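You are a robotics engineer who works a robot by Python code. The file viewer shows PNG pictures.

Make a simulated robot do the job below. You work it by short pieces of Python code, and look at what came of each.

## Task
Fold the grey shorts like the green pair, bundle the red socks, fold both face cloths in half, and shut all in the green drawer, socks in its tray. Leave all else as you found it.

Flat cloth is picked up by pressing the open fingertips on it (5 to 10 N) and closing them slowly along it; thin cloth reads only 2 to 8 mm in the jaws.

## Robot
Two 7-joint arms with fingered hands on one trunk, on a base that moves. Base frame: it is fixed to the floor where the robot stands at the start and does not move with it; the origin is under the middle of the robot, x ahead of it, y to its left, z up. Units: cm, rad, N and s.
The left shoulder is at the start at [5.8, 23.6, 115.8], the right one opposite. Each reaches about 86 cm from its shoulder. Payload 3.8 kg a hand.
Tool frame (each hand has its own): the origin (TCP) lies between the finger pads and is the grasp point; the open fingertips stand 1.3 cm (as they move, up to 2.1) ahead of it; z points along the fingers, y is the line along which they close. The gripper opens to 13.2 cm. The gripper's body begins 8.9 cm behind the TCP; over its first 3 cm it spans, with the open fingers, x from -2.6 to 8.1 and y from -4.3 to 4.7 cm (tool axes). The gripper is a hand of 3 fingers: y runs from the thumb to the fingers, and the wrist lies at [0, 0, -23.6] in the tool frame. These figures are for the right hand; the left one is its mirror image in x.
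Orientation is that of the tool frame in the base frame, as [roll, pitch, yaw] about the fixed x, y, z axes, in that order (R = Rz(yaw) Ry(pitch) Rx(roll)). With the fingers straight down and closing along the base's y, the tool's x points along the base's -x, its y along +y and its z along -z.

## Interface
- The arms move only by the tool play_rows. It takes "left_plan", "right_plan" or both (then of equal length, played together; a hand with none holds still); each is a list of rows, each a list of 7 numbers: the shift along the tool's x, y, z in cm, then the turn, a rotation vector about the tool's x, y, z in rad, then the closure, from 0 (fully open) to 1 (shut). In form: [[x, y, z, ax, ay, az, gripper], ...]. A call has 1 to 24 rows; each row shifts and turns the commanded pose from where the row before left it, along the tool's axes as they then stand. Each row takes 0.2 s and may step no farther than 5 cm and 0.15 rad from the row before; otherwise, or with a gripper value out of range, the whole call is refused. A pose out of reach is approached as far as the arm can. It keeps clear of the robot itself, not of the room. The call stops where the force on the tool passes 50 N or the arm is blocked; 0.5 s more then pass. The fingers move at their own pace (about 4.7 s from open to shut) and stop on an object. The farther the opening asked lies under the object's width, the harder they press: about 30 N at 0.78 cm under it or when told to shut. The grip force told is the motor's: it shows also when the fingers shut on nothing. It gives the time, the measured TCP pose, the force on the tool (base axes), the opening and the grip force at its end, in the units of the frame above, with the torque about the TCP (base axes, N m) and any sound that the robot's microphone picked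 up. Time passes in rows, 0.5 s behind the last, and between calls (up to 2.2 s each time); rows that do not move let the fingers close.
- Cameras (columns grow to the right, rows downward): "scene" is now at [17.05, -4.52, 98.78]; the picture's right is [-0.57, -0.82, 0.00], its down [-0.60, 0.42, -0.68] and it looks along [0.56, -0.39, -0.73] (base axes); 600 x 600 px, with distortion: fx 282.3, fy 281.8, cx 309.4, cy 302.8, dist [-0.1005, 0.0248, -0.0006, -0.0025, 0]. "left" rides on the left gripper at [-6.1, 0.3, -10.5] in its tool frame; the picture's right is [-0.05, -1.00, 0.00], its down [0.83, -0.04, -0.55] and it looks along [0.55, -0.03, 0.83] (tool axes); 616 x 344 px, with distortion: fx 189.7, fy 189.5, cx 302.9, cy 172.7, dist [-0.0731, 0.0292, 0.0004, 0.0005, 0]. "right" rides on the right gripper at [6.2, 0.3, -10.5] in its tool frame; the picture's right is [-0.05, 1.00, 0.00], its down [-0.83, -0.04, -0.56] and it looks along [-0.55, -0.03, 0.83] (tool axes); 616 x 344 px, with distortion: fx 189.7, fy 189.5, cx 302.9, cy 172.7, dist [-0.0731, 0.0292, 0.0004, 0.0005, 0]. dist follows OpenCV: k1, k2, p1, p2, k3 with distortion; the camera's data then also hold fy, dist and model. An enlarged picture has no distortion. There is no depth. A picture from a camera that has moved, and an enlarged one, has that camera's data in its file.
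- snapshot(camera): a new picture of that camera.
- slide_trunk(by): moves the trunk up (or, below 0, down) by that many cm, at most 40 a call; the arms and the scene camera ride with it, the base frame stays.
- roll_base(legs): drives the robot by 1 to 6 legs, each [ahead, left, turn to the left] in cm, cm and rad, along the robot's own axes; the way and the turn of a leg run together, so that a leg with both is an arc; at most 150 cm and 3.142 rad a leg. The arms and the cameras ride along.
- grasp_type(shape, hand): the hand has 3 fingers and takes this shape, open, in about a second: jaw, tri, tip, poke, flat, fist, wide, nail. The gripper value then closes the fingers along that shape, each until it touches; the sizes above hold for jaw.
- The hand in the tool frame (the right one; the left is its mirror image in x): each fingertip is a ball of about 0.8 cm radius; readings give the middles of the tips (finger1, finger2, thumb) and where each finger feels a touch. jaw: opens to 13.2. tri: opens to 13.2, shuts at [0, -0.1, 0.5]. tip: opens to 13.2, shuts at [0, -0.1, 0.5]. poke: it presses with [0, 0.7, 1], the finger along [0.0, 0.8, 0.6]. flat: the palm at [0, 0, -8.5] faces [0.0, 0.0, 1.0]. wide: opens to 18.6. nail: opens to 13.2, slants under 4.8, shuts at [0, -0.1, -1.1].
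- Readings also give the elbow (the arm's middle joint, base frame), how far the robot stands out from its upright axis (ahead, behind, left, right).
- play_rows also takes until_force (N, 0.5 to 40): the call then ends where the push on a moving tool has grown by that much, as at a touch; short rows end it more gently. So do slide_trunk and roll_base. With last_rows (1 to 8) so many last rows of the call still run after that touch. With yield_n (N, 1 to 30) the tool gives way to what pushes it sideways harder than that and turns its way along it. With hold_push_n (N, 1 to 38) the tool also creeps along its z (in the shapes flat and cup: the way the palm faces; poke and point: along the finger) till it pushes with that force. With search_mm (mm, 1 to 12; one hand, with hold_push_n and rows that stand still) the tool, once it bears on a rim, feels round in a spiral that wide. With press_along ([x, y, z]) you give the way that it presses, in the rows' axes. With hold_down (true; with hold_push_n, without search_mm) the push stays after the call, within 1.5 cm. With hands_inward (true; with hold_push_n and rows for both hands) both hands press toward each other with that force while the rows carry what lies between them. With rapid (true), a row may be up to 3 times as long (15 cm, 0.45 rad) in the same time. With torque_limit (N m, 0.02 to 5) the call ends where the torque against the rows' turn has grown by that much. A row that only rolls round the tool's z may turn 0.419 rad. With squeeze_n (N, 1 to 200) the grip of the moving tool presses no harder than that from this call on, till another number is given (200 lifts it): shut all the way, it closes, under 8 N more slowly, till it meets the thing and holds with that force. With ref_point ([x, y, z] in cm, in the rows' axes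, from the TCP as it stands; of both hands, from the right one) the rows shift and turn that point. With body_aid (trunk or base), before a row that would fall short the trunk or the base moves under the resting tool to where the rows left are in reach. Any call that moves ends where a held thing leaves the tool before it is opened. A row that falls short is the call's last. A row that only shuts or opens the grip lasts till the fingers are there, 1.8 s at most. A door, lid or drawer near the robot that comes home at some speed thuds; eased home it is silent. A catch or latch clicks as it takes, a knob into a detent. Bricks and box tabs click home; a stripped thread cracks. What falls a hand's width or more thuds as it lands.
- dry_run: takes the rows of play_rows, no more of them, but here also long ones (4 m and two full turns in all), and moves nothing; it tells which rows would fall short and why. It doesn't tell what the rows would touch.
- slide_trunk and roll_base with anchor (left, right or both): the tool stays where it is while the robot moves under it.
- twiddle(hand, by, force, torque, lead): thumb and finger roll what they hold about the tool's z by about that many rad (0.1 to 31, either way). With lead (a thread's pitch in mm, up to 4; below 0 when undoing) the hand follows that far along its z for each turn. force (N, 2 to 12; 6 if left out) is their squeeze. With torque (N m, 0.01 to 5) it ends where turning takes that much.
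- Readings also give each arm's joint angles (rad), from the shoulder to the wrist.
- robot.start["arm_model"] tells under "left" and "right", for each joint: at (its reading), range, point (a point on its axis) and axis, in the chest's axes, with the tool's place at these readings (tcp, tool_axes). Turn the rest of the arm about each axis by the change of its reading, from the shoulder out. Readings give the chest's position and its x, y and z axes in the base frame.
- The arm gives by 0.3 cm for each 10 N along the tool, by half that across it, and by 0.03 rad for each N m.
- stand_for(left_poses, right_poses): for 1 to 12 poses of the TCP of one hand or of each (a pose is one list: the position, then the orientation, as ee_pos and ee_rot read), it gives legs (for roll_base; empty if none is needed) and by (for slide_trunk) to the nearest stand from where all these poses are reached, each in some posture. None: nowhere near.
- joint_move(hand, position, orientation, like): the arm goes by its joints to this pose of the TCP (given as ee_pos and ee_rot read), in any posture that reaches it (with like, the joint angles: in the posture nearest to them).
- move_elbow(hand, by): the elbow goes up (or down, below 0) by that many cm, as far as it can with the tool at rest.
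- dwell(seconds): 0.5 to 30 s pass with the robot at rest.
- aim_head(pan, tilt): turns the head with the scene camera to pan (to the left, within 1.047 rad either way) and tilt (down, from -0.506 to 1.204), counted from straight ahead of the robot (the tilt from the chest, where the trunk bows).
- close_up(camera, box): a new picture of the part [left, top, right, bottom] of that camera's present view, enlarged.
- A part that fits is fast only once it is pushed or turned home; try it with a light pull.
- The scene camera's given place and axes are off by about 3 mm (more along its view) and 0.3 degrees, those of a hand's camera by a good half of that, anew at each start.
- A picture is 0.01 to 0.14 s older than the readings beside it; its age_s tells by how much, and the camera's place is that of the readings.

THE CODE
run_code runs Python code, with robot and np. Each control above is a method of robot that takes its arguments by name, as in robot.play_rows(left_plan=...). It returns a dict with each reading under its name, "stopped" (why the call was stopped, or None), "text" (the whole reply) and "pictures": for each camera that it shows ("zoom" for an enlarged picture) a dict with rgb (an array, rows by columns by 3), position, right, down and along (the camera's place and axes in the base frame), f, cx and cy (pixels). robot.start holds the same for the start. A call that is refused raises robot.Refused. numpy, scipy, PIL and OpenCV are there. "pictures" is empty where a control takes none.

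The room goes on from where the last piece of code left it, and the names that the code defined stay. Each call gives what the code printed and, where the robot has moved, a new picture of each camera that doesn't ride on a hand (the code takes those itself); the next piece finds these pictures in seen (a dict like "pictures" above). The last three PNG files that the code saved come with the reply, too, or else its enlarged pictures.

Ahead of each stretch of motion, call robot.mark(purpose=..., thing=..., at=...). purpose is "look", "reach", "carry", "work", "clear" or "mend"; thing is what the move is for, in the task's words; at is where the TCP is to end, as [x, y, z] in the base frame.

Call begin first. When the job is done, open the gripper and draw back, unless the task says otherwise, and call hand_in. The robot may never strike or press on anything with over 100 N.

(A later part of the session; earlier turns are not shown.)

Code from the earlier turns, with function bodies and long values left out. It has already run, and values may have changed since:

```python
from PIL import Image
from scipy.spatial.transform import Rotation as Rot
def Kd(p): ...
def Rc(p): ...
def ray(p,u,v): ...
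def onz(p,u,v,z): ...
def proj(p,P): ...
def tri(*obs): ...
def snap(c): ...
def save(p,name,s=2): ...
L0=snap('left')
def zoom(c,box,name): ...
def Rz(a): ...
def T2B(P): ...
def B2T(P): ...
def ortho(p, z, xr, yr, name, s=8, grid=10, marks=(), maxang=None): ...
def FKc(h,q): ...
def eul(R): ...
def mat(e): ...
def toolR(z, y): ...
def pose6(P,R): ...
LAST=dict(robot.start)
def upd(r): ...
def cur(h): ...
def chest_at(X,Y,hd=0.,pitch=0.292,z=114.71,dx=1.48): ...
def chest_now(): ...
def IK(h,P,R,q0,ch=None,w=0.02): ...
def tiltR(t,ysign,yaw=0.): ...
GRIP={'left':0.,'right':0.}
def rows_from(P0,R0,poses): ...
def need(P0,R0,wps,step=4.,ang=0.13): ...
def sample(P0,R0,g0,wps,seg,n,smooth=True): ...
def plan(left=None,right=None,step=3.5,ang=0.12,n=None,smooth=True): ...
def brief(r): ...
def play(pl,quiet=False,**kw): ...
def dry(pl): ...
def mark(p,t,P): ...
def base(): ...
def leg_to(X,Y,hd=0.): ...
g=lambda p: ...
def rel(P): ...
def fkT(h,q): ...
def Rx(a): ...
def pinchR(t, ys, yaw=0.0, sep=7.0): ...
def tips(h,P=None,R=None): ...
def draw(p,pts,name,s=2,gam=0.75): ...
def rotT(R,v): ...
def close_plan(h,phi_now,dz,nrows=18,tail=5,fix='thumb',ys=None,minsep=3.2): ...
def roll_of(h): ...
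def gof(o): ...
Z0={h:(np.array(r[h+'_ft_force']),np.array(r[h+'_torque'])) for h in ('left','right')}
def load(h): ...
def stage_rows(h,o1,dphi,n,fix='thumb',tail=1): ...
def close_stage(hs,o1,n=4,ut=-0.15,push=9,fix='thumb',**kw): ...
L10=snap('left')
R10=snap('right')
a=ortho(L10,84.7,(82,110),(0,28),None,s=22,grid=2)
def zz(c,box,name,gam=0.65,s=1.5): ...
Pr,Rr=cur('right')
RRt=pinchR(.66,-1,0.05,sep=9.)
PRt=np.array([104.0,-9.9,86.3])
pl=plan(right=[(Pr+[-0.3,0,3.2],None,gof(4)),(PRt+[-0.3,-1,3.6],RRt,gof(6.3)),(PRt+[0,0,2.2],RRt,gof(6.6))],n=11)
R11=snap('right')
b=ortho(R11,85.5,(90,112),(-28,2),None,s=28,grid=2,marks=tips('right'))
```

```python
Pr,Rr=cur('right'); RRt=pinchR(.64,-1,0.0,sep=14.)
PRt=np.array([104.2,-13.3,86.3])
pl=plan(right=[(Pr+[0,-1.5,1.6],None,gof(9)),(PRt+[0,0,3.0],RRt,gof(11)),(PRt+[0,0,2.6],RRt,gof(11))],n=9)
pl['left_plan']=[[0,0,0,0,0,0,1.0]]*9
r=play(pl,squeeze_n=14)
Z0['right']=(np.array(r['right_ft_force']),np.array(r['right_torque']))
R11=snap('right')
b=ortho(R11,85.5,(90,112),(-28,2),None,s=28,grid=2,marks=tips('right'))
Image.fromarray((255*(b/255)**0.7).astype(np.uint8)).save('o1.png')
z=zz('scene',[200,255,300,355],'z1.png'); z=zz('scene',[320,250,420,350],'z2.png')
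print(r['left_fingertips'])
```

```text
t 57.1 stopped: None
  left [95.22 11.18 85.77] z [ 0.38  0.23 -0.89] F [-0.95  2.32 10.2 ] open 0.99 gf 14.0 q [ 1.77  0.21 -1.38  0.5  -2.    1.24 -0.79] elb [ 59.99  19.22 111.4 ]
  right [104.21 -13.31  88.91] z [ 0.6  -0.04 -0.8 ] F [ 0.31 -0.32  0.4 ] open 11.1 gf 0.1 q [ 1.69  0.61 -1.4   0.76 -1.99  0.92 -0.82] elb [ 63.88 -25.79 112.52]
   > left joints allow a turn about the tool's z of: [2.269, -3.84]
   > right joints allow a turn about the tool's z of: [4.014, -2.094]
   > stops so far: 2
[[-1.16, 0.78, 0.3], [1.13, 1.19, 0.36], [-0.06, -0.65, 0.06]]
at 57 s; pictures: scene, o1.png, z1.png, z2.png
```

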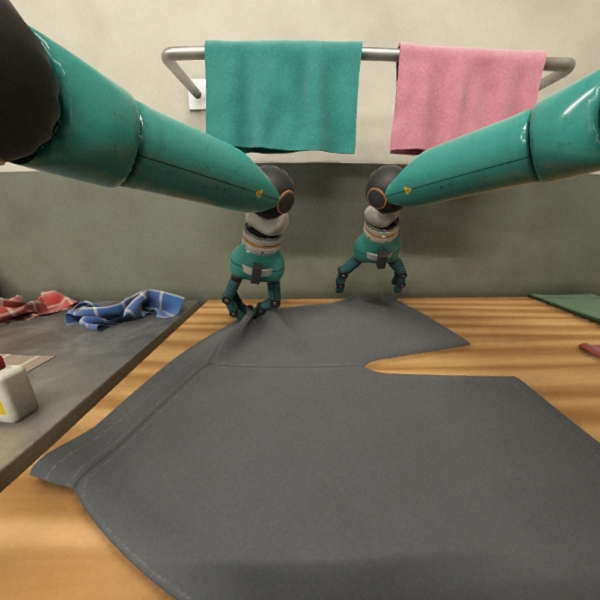

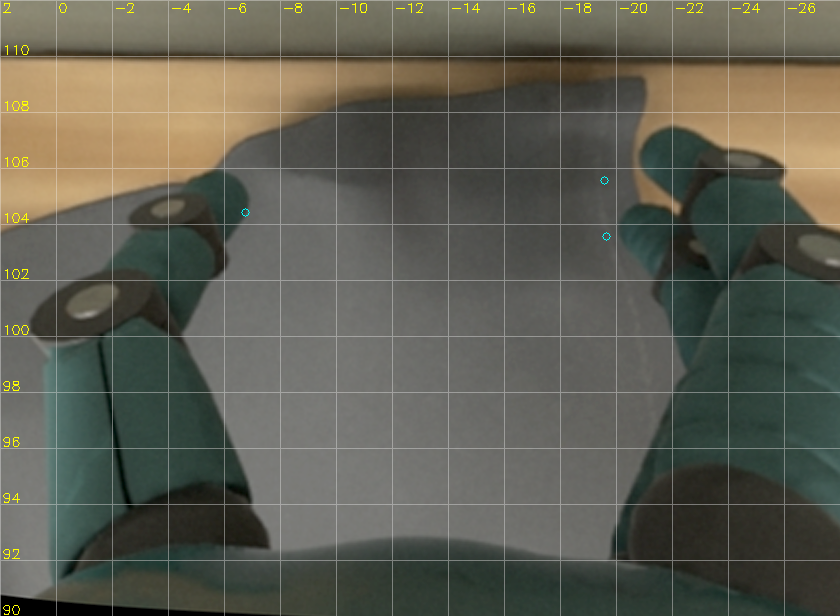

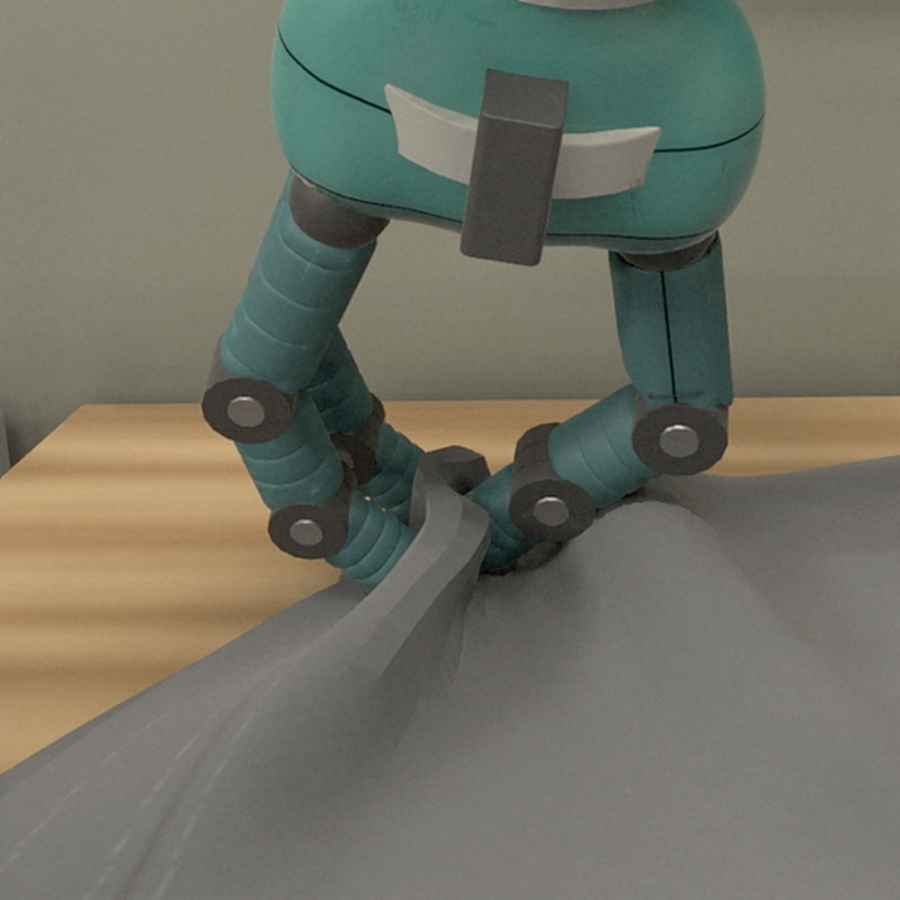

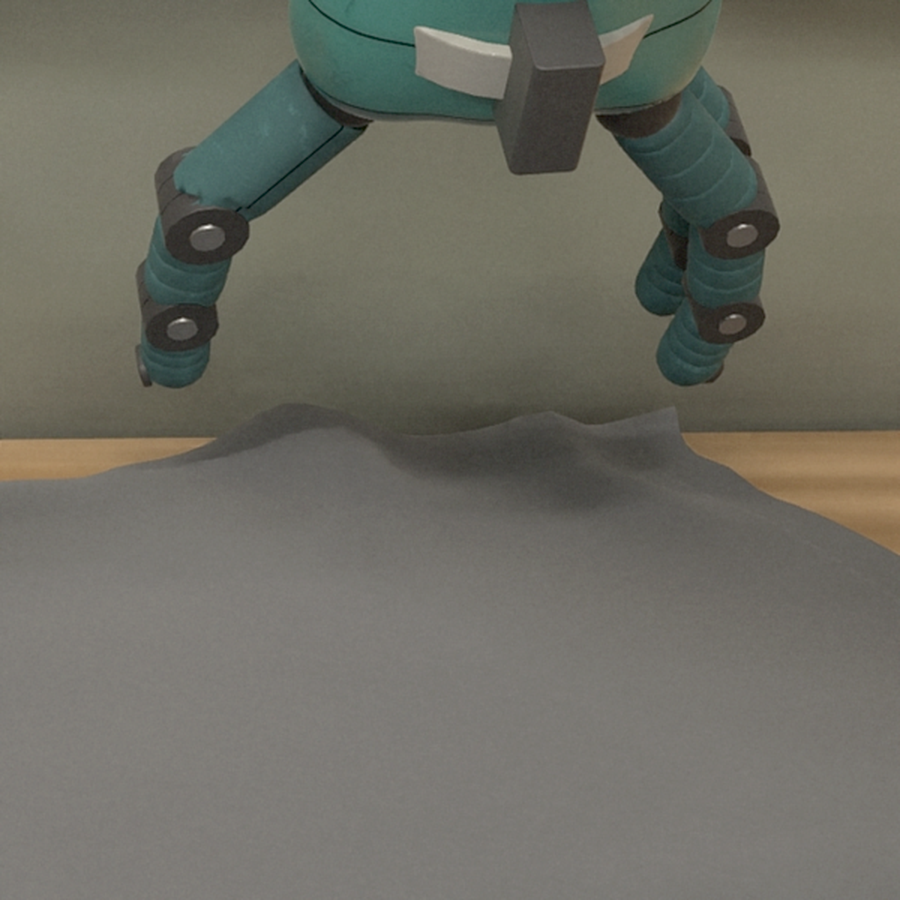

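```python
mark('reach','grey shorts',[104.2,-11,86])
pl=plan(right=[(PRt+[0,0,-0.1],)],n=4)
pl['right_plan']+= [[0,0,0,0,0,0,GRIP['right']]]*4
r=play(pl,hold_push_n=9,quiet=True); print(load('right'),tips('right'),r.get('right_touch'))
r=close_stage(('right',),9.2,n=5,ut=-0.1,fix='fingers')
r=close_stage(('right',),7.2,n=5,ut=-0.1,fix='mid')
r=close_stage(('right',),5.4,n=5,ut=-0.1,fix='mid')
z=zz('right',[180,70,430,250],'z1.png'); z=zz('scene',[325,255,425,355],'z2.png')
```

```text
(np.float64(11.799999999999999), np.float64(-0.1508829868022486), np.float64(12.955104099775298)) [[106.32 -19.54  86.41]
 [104.42 -19.66  85.  ]
 [105.21  -6.71  85.31]] [None, None, [-0.54, -7.11, 1.22]]
right o 6.76 gf 1.7 load [9.7  0.74 8.86] roll 0.063 P [104.92 -14.27  85.98] q4 0.632 [None, [-1.6, 4.79, 1.41], None]
right o 5.17 gf 2.9 load [9.7  0.45 6.78] roll 0.089 P [104.93 -14.2   85.9 ] q4 0.604 [None, [-1.56, 3.82, 1.39], None]
right o 3.88 gf 1.9 load [10.    0.32  5.44] roll 0.120 P [104.89 -14.13  85.94] q4 0.597 [None, [-1.66, 2.96, 1.39], None]
at 65 s; pictures: scene, z1.png, z2.png
```

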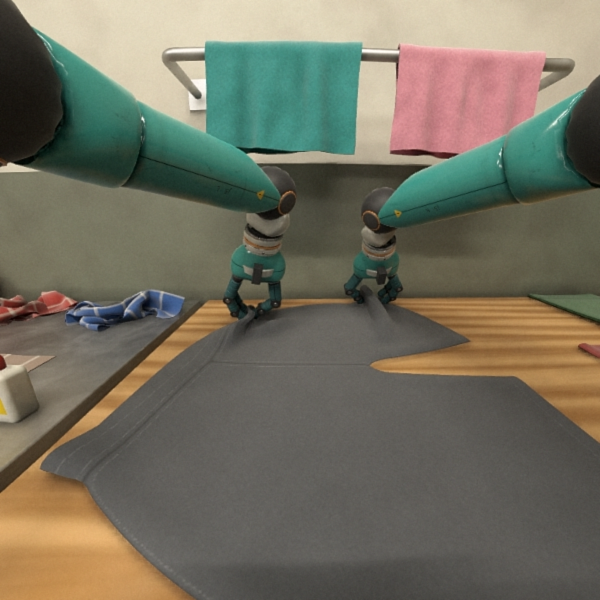

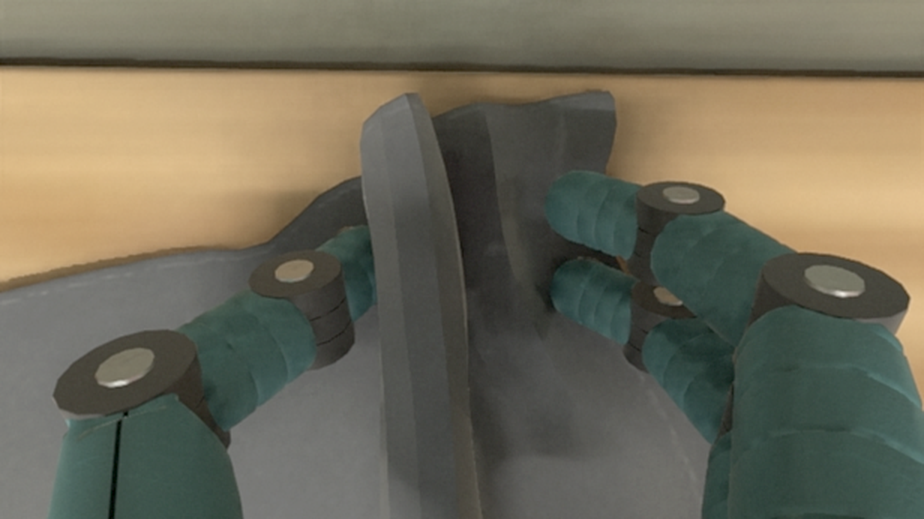

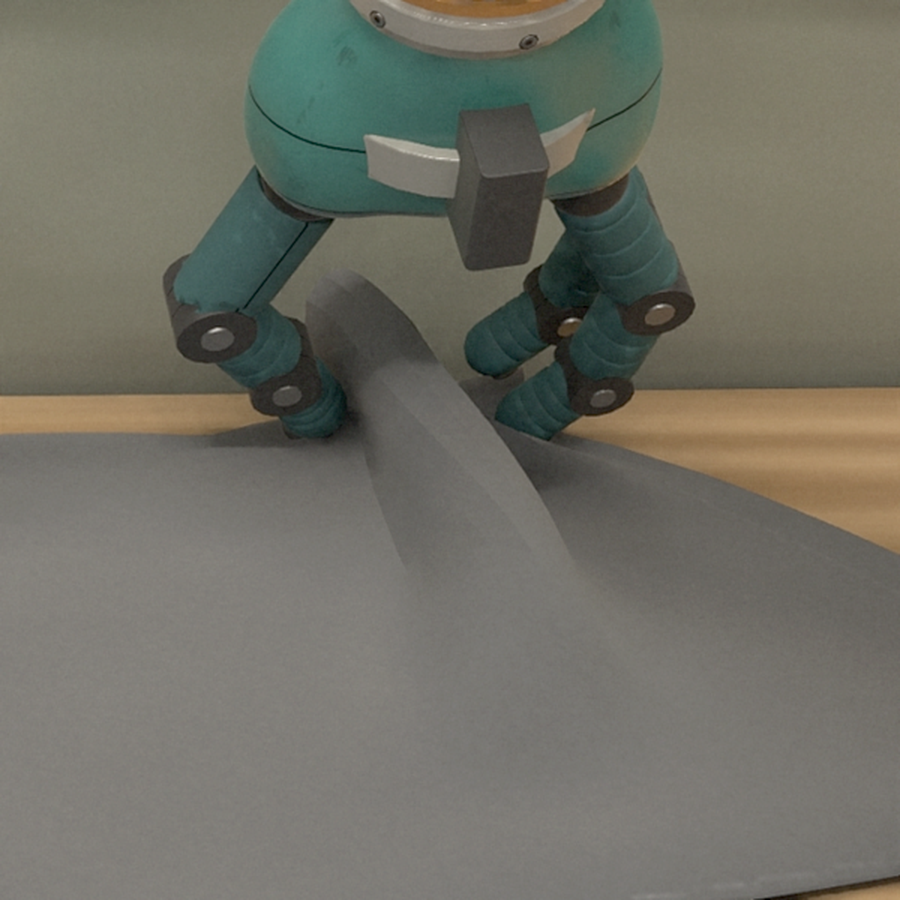

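```python
GRIP['right']=gof(3.9)
pl={'right_plan':stage_rows('right',0.0,0.0,7,'mid',tail=3)}
r=play(pl,hold_push_n=7,squeeze_n=14)
z=zz('right',[180,70,430,250],'z1.png')
mark('work','grey shorts',[97,-15,95])
Pl,Rl=cur('left');Pr,Rr=cur('right')
pl=plan(left=[(Pl+[-0.6,0.2,1.5],),(Pl+[-3.5,1.5,5],tiltR(.5,1))],right=[(Pr+[-1.2,0,1.8],),(Pr+[-6.5,0,8],tiltR(.7,-1))],step=1.2,ang=0.05)
r=play(pl)
z=zz('scene',[170,190,450,400],'z2.png')
```

```text
t 67.4 stopped: None
  left [95.18 11.09 85.78] z [ 0.39  0.24 -0.89] F [-0.43  1.02  9.1 ] open 0.95 gf 14.3 q [ 1.77  0.21 -1.39  0.5  -2.    1.23 -0.79] elb [ 59.95  19.01 111.42]
  right [104.81 -14.27  86.02] z [ 0.6  -0.11 -0.79] F [-0.37 -1.8  10.  ] open 1.6 gf 14.0 q [ 1.67  0.52 -1.43  0.6  -2.01  0.89 -0.88] elb [ 63.87 -23.08 110.7 ]
   > left_mean force: [-0.1, 1.15, 9.0]
   > right_mean force: [-0.67, -1.45, 9.7]
   > right joints allow a turn about the tool's z of: [4.014, -2.094]
   > stops so far: 2
t 70.2 stopped: None
  left [91.76 12.53 90.25] z [ 0.47 -0.01 -0.88] F [ 1.13 -0.9  -0.3 ] open 0.46 gf 5.9 q [ 1.7   0.66 -1.31  1.25 -2.    1.18 -0.6 ] elb [ 59.32  33.61 113.7 ]
  right [ 98.34 -14.29  93.48] z [ 0.64  0.   -0.77] F [ 0.32  0.31 -0.3 ] open 1.1 gf 6.5 q [ 1.7   0.92 -1.4   1.34 -2.11  1.01 -0.48] elb [ 61.91 -34.83 116.  ]
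   > left joints allow a turn about the tool's z of: [2.443, -4.014]
   > right joints allow a turn about the tool's z of: [4.014, -2.618]
   > stops so far: 2
at 70 s; pictures: scene, z1.png, z2.png
```

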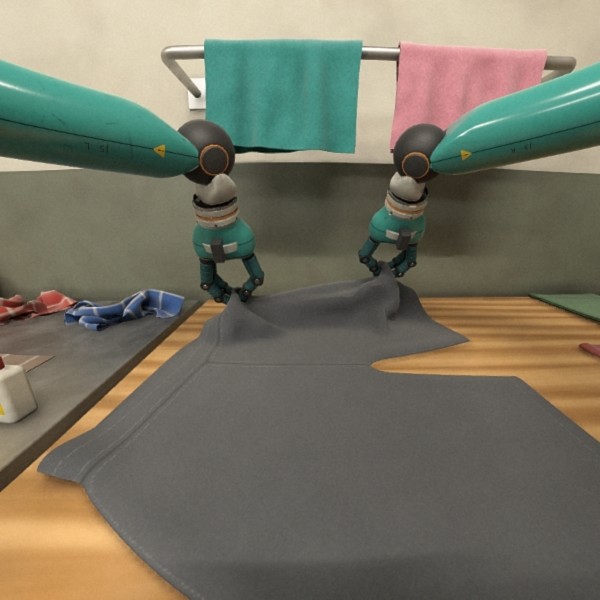

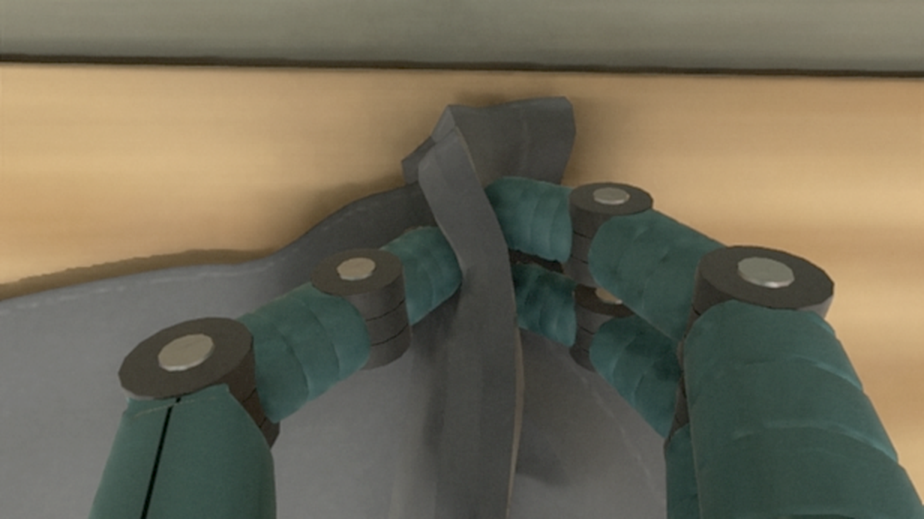

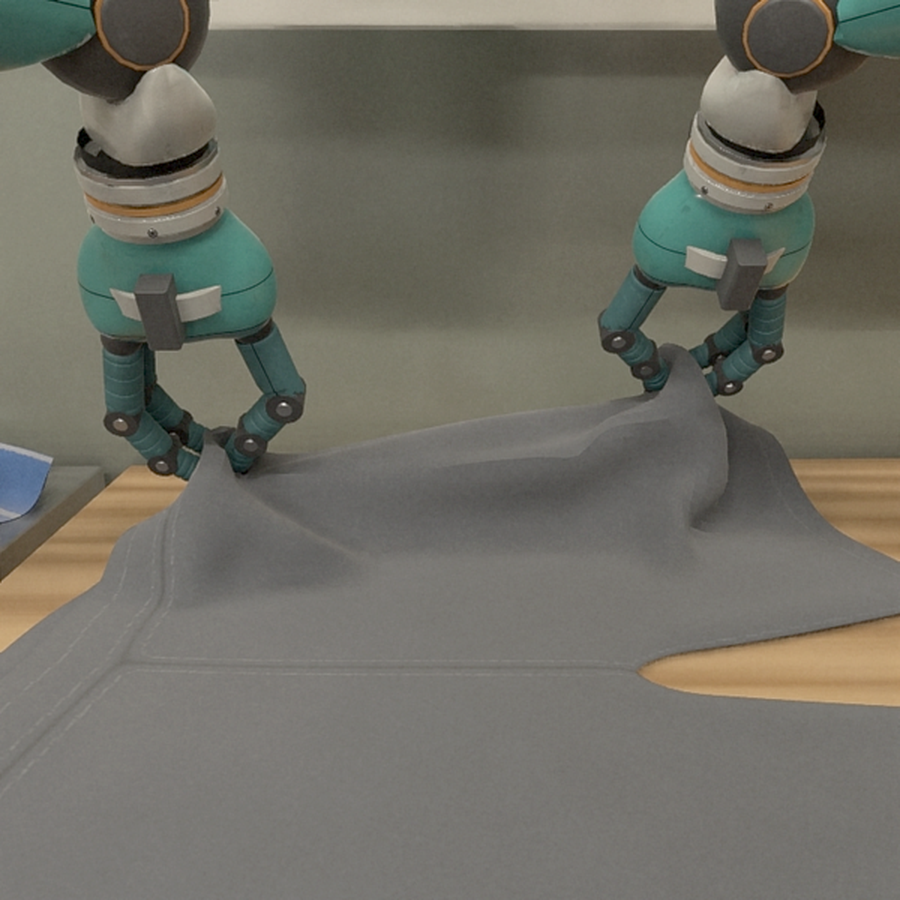

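```python
print(r['left_fingertips'],r['right_fingertips'])
z=zz('left',[200,70,420,250],'z1.png'); z=zz('right',[200,70,420,250],'z2.png'); z=zz('scene',[180,245,280,345],'z3.png')
```

```text
[[-1.16, 0.78, 0.3], [1.32, 1.01, 0.35], [0.05, -0.95, 0.3]] [[1.24, 1.21, 0.45], [-1.18, 1.29, 0.41], [0.0, -1.0, 0.19]]
at 70 s; pictures: z1.png, z2.png, z3.png
```

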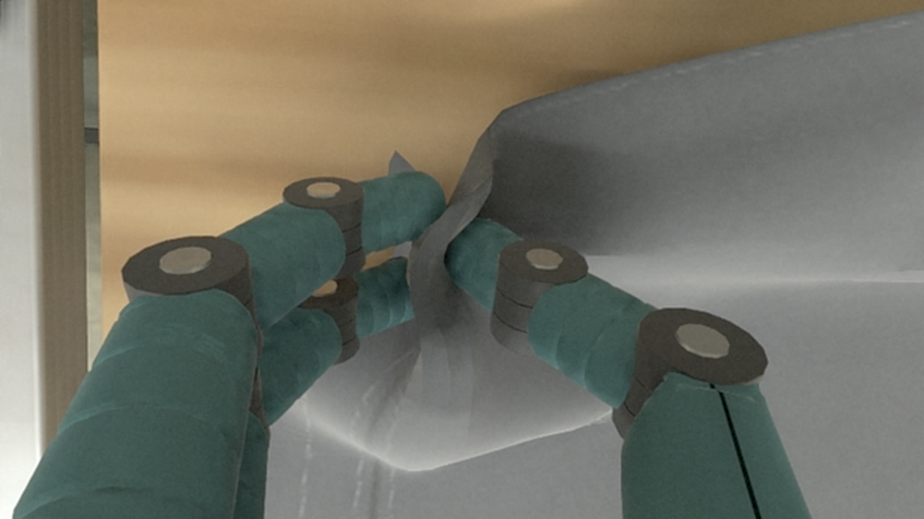

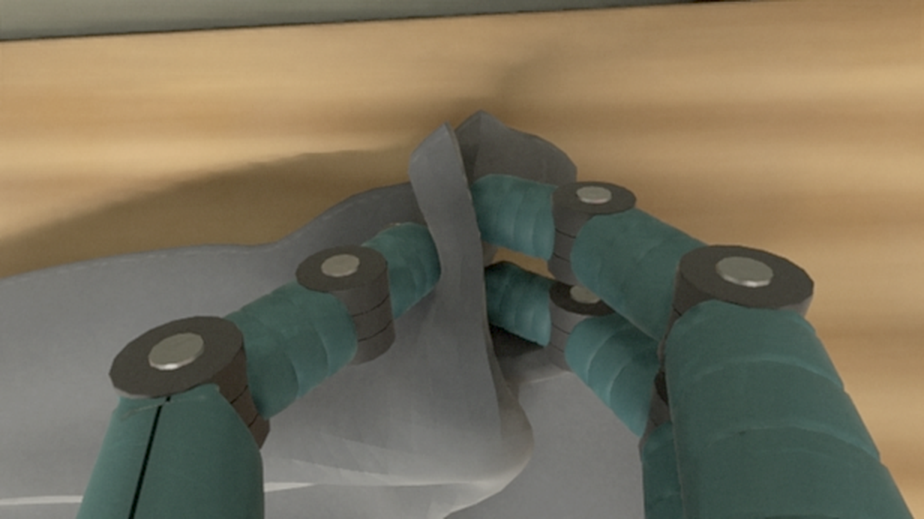

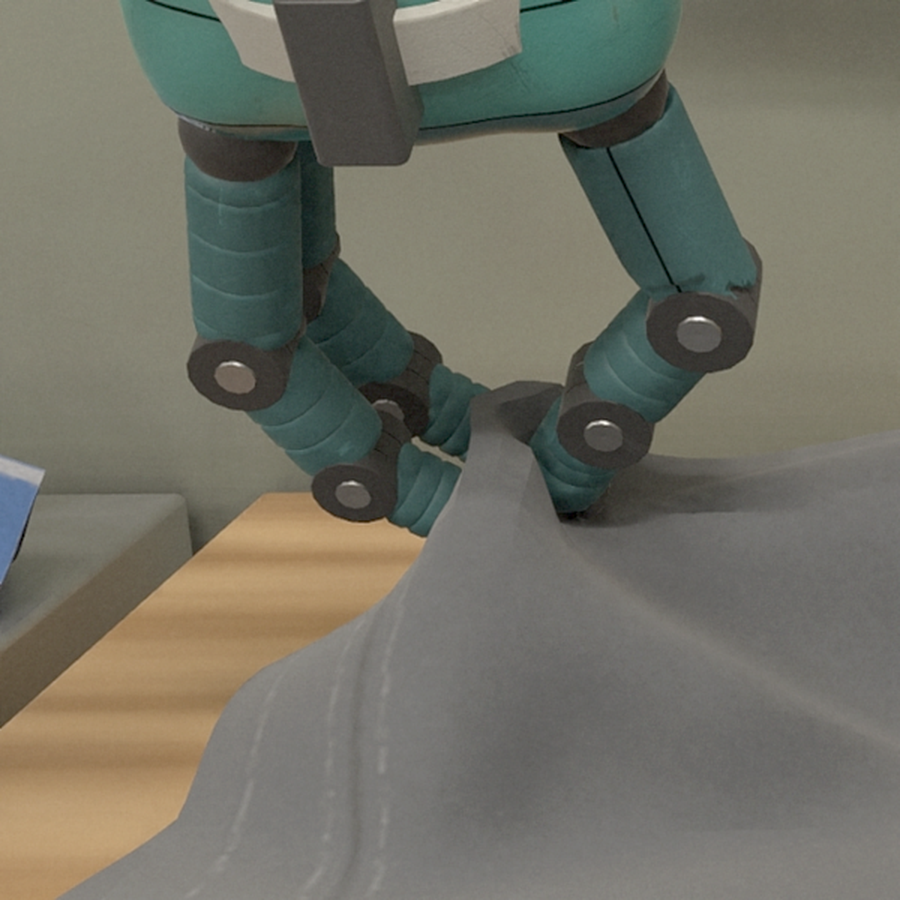

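```python
for nm,u,v,z in [('bucket',245,455,0),('crate',200,600,0),('plank',187,455,0),('puddle',225,415,0)]: print(nm,B2T(onz(L0,u/2,v/2,z)))
mark('work','grey shorts',[77,-14,108])
pl=plan(left=[([86.5,11.8,96.5],tiltR(.75,1)),([77,11.3,101.5],tiltR(1.0,1))],right=[([90,-14.2,102.5],tiltR(.88,-1)),([76,-14.2,108.5],tiltR(1.1,-1))],step=1.7,ang=0.06)
print(len(pl['left_plan'])); dry(pl)
r=play(pl)
```

```text
bucket [-118.12  106.56    0.  ]
crate [-279.65  154.15    0.  ]
plank [-126.45  129.27    0.  ]
puddle [-94.71 109.92   0.  ]
17
every row is in reach
left fingertips at the last pose, as now bent (base frame): [[78.0, -12.0, 102.2], [76.8, -11.4, 100.2], [76.7, -13.4, 101.3]]
right fingertips at the last pose, as now bent (base frame): [[68.5, -37.9, 109.3], [67.4, -37.7, 107.2], [68.5, -35.6, 108.3]]
t 75.1 stopped: None
  left [ 76.93  11.37 101.42] z [ 0.84  0.   -0.54] F [ 0.72 -0.3  -0.6 ] open 0.34 gf 6.3 q [ 1.72  0.93 -1.33  2.27 -2.59  1.57  0.12] elb [ 55.97  41.15 117.09]
  right [ 75.85 -14.19 108.45] z [ 0.89 -0.   -0.45] F [ 0.51  0.06 -0.2 ] open 0.72 gf 6.6 q [ 1.37  1.13 -0.79  2.51 -2.59  1.81 -0.12] elb [ 56.63 -43.3  112.6 ]
   > left joints allow a turn about the tool's z of: [4.189, -3.316]
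   > right joints allow a turn about the tool's z of: [3.491, -2.967]
   > stops so far: 2
at 75 s; pictures: scene
```

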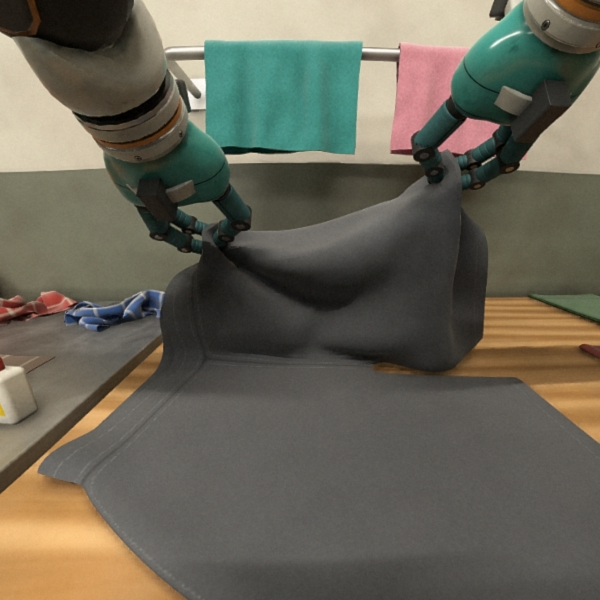

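```python
mark('work','grey shorts',[76,-14.2,108.5])
leg=leg_to(0,10,0.0); print(leg)
r=upd(robot.roll_base(legs=[leg],anchor='both')); brief(r); print(base())
S12=snap('scene'); save(S12,'s.png')
L12=snap('left');R12=snap('right')
draw(L12,[],'l.png');draw(R12,[],'r.png')
```

```text
[-23.905208191488008, 10.552470334904772, -0.07499999999999998]
t 81.4 stopped: None
  left [ 76.59  11.29 101.43] z [ 0.84  0.   -0.54] F [ 0.91 -0.55 -0.6 ] open 0.34 gf 5.7 q [ 1.8   0.49 -1.32  1.1  -2.49  1.06 -0.3 ] elb [ 37.77  34.42 115.49]
  right [ 75.53 -14.23 108.42] z [ 0.89  0.   -0.45] F [ 0.35 -0.1  -0.2 ] open 0.72 gf 6.2 q [ 1.45  1.   -0.83  1.51 -2.52  1.03 -0.67] elb [ 31.54 -32.37 112.3 ]
   > stops so far: 2
(array([-0.24, 10.13]), 0.0050000000000000044)
at 82 s; pictures: scene, s.png, l.png, r.png
```

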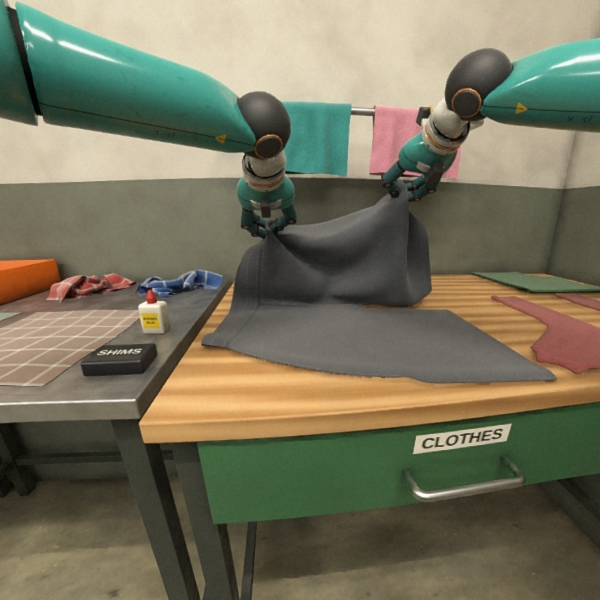

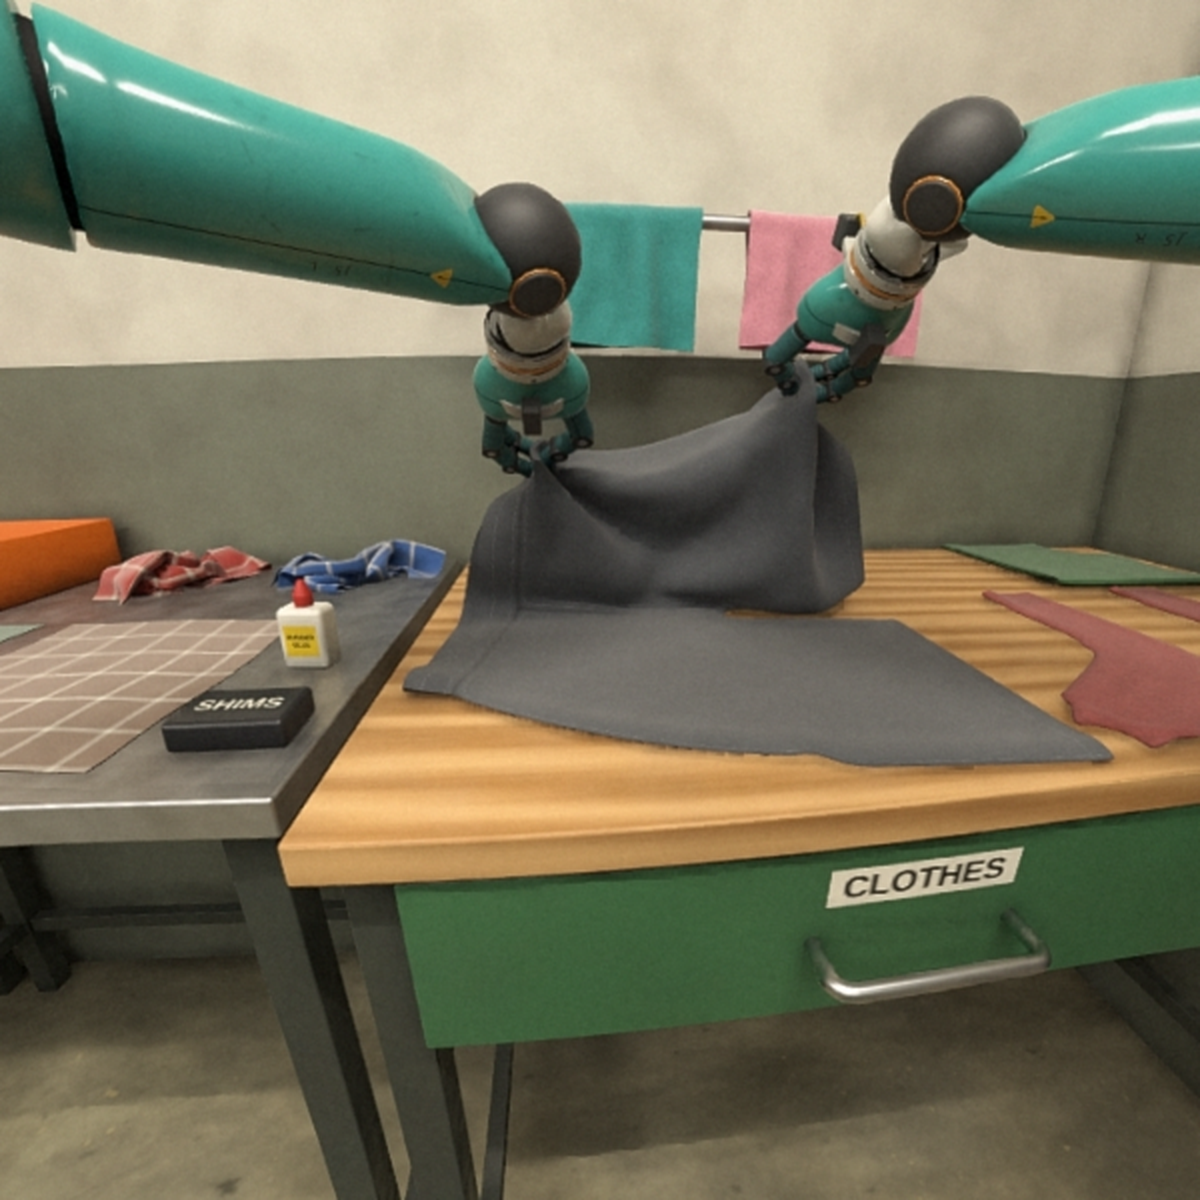

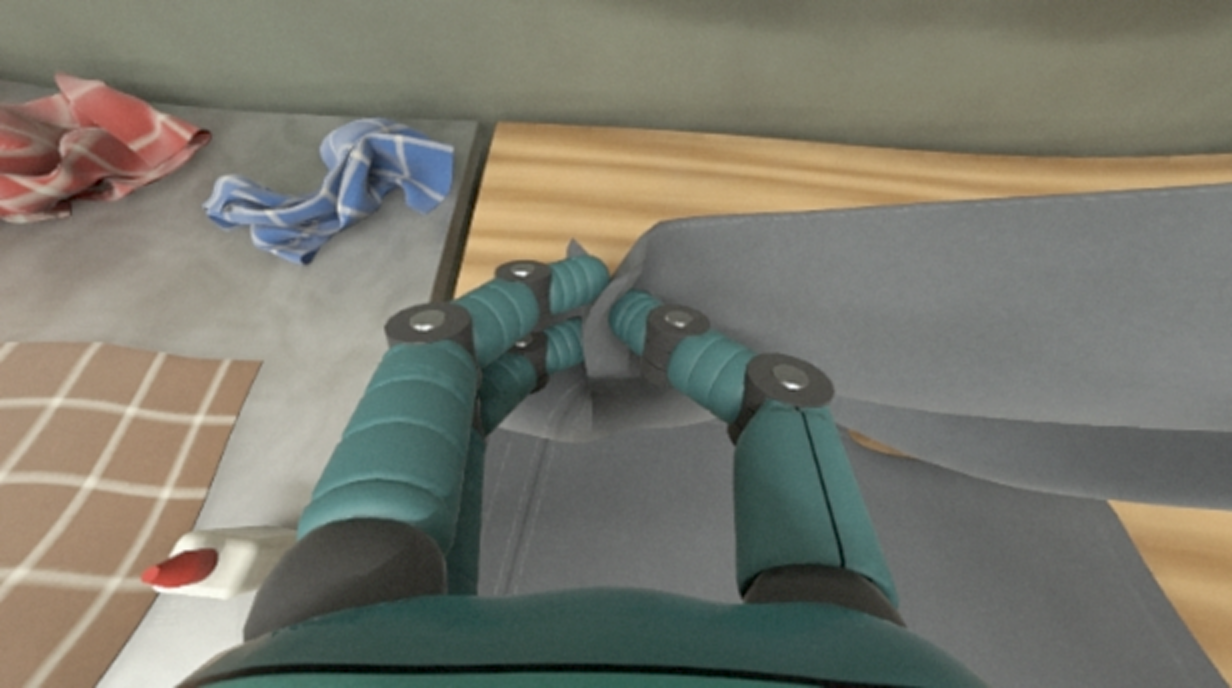

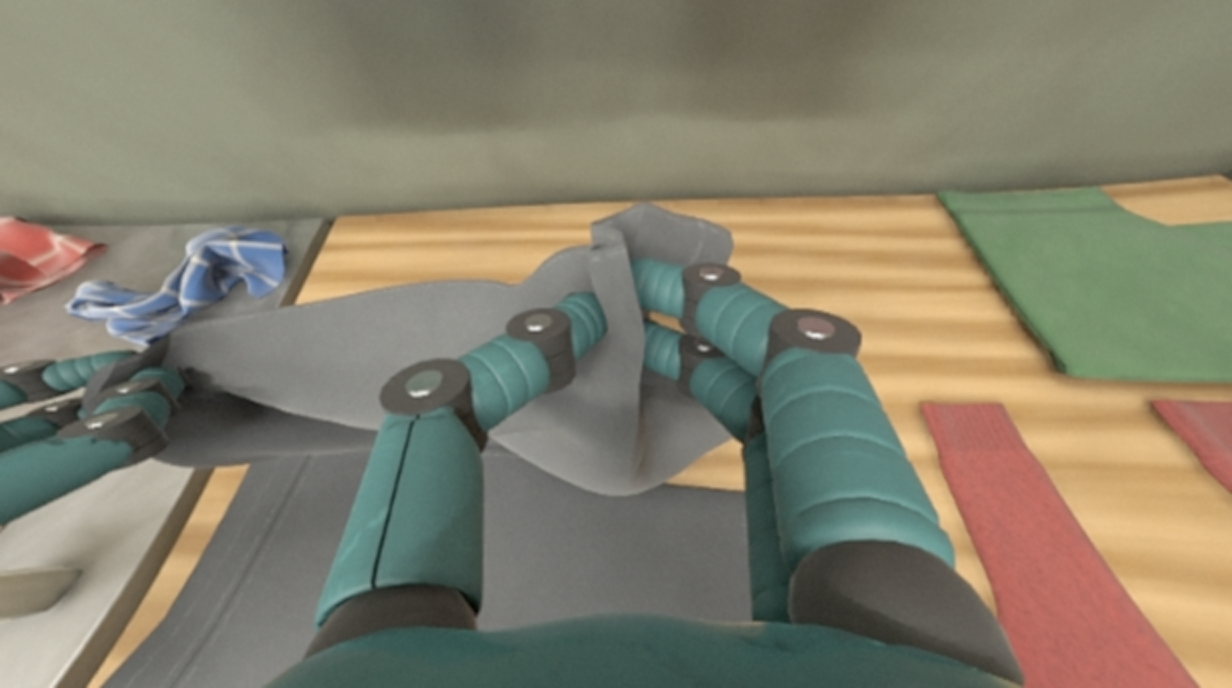

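```python
ortho(S12,84.7,(40,90),(-35,30),'o1.png',s=14,grid=5)
def sim_elbow(h,rows,q=None):
    P,R=cur(h); q=np.array(LAST[h+'_joint angles']); Pb=T2B(P); out=[]
    for w in rows:
        Pb=Pb+R@np.array(w[:3]); R=R@Rot.from_rotvec(w[3:6]).as_matrix()
        q,e,pts=IK(h,B2T(Pb),R,q); out.append(np.r_[pts[3],q,e])
    return np.array(out)
pl=plan(left=[([67,11.3,98.5],tiltR(1.35,1)),([59,11.3,91.5],tiltR(1.57,1))],right=[([62,-14.2,102],tiltR(1.4,-1)),([50,-14.2,91.5],tiltR(1.65,-1))],step=1.8,ang=0.06)
print(len(pl['left_plan'])); dry(pl)
print(sim_elbow('right',pl['right_plan'])[::3]); print(sim_elbow('left',pl['left_plan'])[::3])
```

```text
18
right hand would fall short: row 5, 6, 7, 8, 9, 10, 11, 12, 13, 14, 15, 16, 17, 18 (row 5: joint 5 at its end (1 is at the shoulder); short by 0.4 cm and 0.017 rad; another posture of the arm reaches the last pose; with body_aid the robot looks for a place from which the rows are in reach)
left fingertips at the last pose, as now bent (base frame): [[60.4, -6.4, 92.7], [60.4, -6.3, 90.3], [59.7, -8.0, 91.5]]
right fingertips at the last pose, as now bent (base frame): [[43.3, -29.8, 92.7], [43.6, -30.0, 90.3], [43.9, -27.9, 91.5]]
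[[ 30.5  -33.69 111.48   1.39   1.04  -0.81   1.61  -2.58   1.03  -0.59   0.  ]
 [ 27.34 -36.61 108.96   1.22   1.11  -0.77   1.87  -2.81   1.06  -0.41   0.  ]
 [ 23.95 -38.68 106.19   1.02   1.14  -0.62   2.04  -2.83   1.08  -0.44   2.38]
 [ 15.82  -1.65  86.8    0.71  -0.37   0.59   2.15  -2.83   1.    -2.28   1.9 ]
 [  9.2   -2.5   84.53   0.45  -0.37   0.4    2.23  -2.83   0.81  -2.21   0.38]
 [  2.39  -4.37  83.39   0.19  -0.33   0.26   2.22  -2.67   0.56  -2.28   0.  ]]
[[ 37.75  35.59 115.18   1.78   0.53  -1.34   1.21  -2.57   1.1   -0.22   0.  ]
 [ 37.43  38.01 113.65   1.72   0.58  -1.37   1.45  -2.79   1.21  -0.02   0.  ]
 [ 37.51  36.6  119.43   1.93   0.59  -1.79   1.6   -2.83   1.25   0.42   0.  ]
 [ 37.03  31.93 123.23   2.11   0.48  -2.12   1.69  -2.83   1.35   0.79   0.  ]
 [ 36.68  28.3  123.09   2.14   0.36  -2.27   1.74  -2.83   1.47   0.98   0.  ]
 [ 36.43  25.3  120.92   2.11   0.24  -2.36   1.75  -2.83   1.61   1.11   0.  ]]
at 82 s; pictures: scene, o1.png
```

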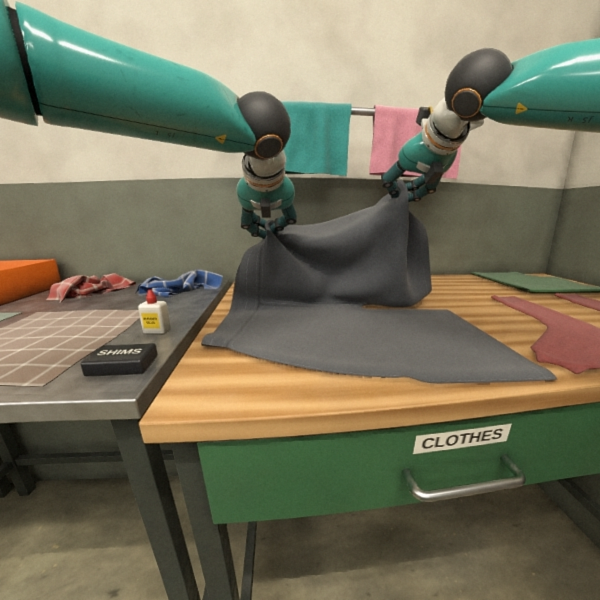

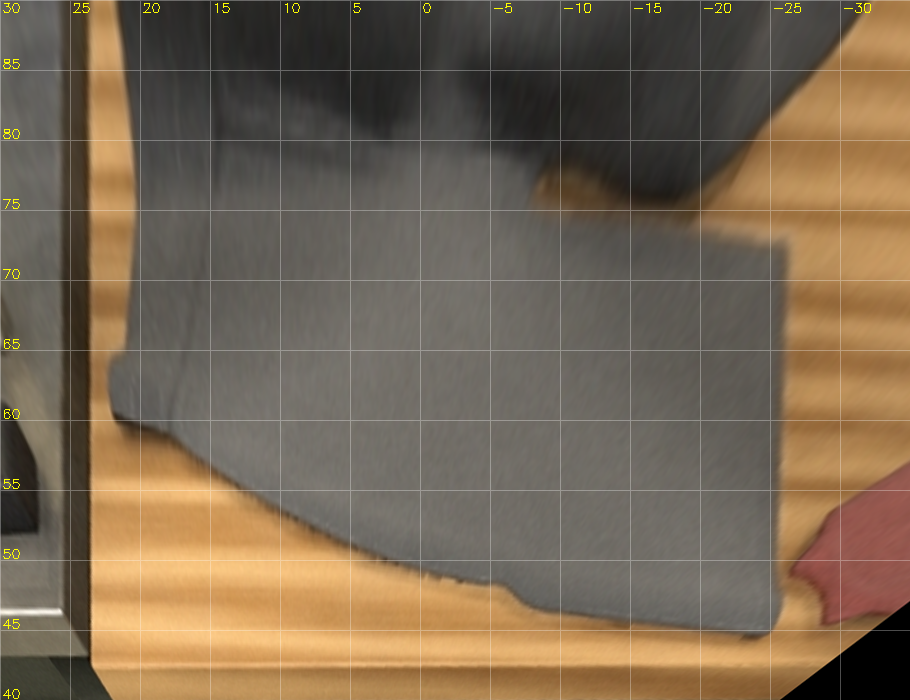

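```python
def short(pl):
    t=robot.dry_run(**{k:v[:24] for k,v in pl.items()})['text']
    return [l[:150] for l in t.split('\n') if 'fingertips' not in l]
for tp,yw in [(1.1,0),(1.25,0),(1.4,0),(1.25,.25),(1.4,.25),(1.57,.25),(1.4,.45),(1.6,.45),(1.6,.7)]:
    pl=plan(right=[([62,-14.2,102],tiltR(1.1+(tp-1.1)*.3,-1,yw*.8)),([50,-14.2,91.5],tiltR(tp,-1,yw))],n=20)
    print('R',tp,yw,short(pl))
for tp,yw in [(1.4,0),(1.57,0),(1.7,0),(1.57,-.25)]:
    pl=plan(left=[([67,11.3,98.5],tiltR(1.0+(tp-1.0)*.5,1,yw*.8)),([59,11.3,91.5],tiltR(tp,1,yw))],n=20)
    print('L',tp,yw,short(pl))
```

```text
R 1.1 0 ['right hand would fall short: row 15, 16, 17, 18, 19, 20 (row 15: joint 5 at its end (1 is at the shoulder); short by 0.6 cm and 0.0 rad; another postu']
R 1.25 0 ['right hand would fall short: row 13, 14, 15, 16, 17, 18, 19, 20 (row 13: joint 5 at its end (1 is at the shoulder); short by 1.7 cm and 0.017 rad; ano']
R 1.4 0 ['right hand would fall short: row 11, 12, 13, 14, 15, 16, 17, 18, 19, 20 (row 11: joint 5 at its end (1 is at the shoulder); short by 1.4 cm and 0.017 ']
R 1.25 0.25 ['every row is in reach']
R 1.4 0.25 ['every row is in reach']
R 1.57 0.25 ['every row is in reach']
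R 1.4 0.45 ['every row is in reach']
R 1.6 0.45 ['every row is in reach']
R 1.6 0.7 ['every row is in reach']
L 1.4 0 ['every row is in reach']
L 1.57 0 ['every row is in reach']
L 1.7 0 ['every row is in reach']
L 1.57 -0.25 ['left hand would fall short: row 10, 12, 14, 16, 18 (row 10: joint 3, 5 at its end (1 is at the shoulder); short by 0.7 cm and 0.035 rad; another postu']
at 82 s; pictures: scene
```

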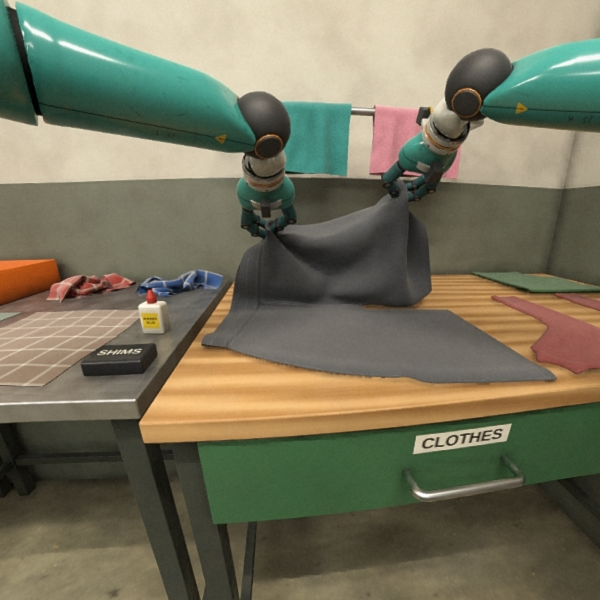

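```python
for yw in (0.1,0.2,0.3):
    pl=plan(right=[([70,-14.2,102],tiltR(1.25,-1,yw*.8)),([58,-14.2,91.5],tiltR(1.6,-1,yw))],n=20); print(yw,short(pl))
pl=plan(left=[([73,11.3,97],tiltR(1.3,1)),([67,11.3,91.5],tiltR(1.6,1))],n=20); print(short(pl))
mark('work','grey shorts',[50,-14.2,91.5])
r=upd(robot.roll_base(legs=[leg_to(base()[0][0]-8,base()[0][1],0.0)])); brief(r); print(base())
pl=plan(left=[([64,11.3,97],tiltR(1.28,1))],right=[([60,-14.2,101.5],tiltR(1.25,-1,.22))],n=8)
print(short(pl))
```

```text
0.1 ['right hand would fall short: row 8, 9, 10, 11, 12, 13, 14, 15, 16, 17, 18, 19, 20 (row 8: joint 5 at its end (1 is at the shoulder); short by 1.1 cm a']
0.2 ['every row is in reach']
0.3 ['every row is in reach']
['every row is in reach']
t 83.6 stopped: None
  left [ 68.62  10.89 101.6 ] z [ 0.84 -0.   -0.54] F [ 0.43 -0.7  -0.8 ] open 0.34 gf 6.0 q [ 1.8   0.49 -1.32  1.1  -2.49  1.06 -0.3 ] elb [ 30.04  34.28 115.6 ]
  right [ 67.38 -14.64 108.58] z [ 0.89 -0.   -0.45] F [ 0.51  0.06 -0.4 ] open 0.72 gf 6.2 q [ 1.45  1.   -0.83  1.51 -2.52  1.03 -0.67] elb [ 23.42 -32.54 112.38]
   > stops so far: 2
(array([-8.02, 10.23]), -0.007000000000000006)
['every row is in reach']
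at 84 s; pictures: scene
```

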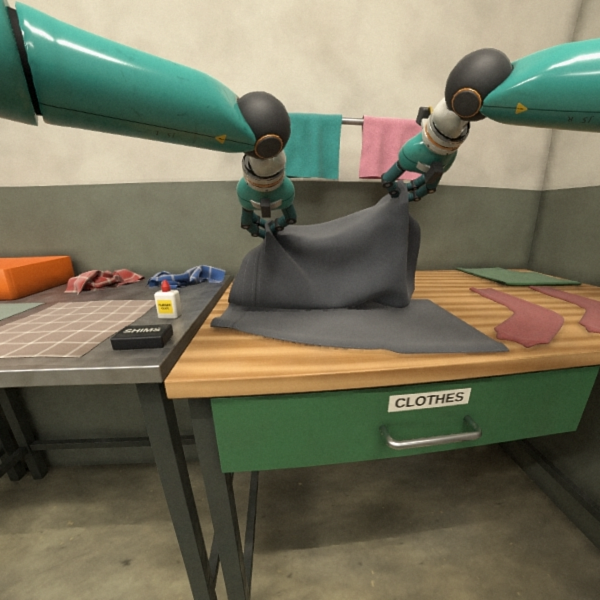

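```python
e=sim_elbow('right',pl['right_plan']); print(e[[3,7]])
if e[:,1].min()>-39.5:
    r=play(pl)
```

```text
[[ 19.68 -36.32 109.85   1.27   1.11  -0.79   1.71  -2.61   0.88  -0.59   0.  ]
 [ 15.86 -39.02 107.47   1.07   1.17  -0.74   1.85  -2.76   0.72  -0.52   0.  ]]
t 88.7 stopped: None
  left [64.09 11.3  96.93] z [ 0.96 -0.   -0.29] F [ 0.91 -0.55 -0.9 ] open 0.34 gf 6.6 q [ 1.89  0.55 -1.8   1.44 -2.85  1.14  0.41] elb [ 29.98  35.44 117.29]
  right [ 60.11 -14.28 101.34] z [ 0.93  0.21 -0.32] F [ 0.47 -0.17 -0.1 ] open 0.72 gf 6.2 q [ 1.07  1.18 -0.75  1.85 -2.75  0.71 -0.52] elb [ 15.97 -39.11 107.5 ]
   > left joints allow a turn about the tool's z of: [4.014, -2.618]
   > right joints allow a turn about the tool's z of: [5.061, -2.793]
   > stops so far: 2
at 89 s; pictures: scene
```

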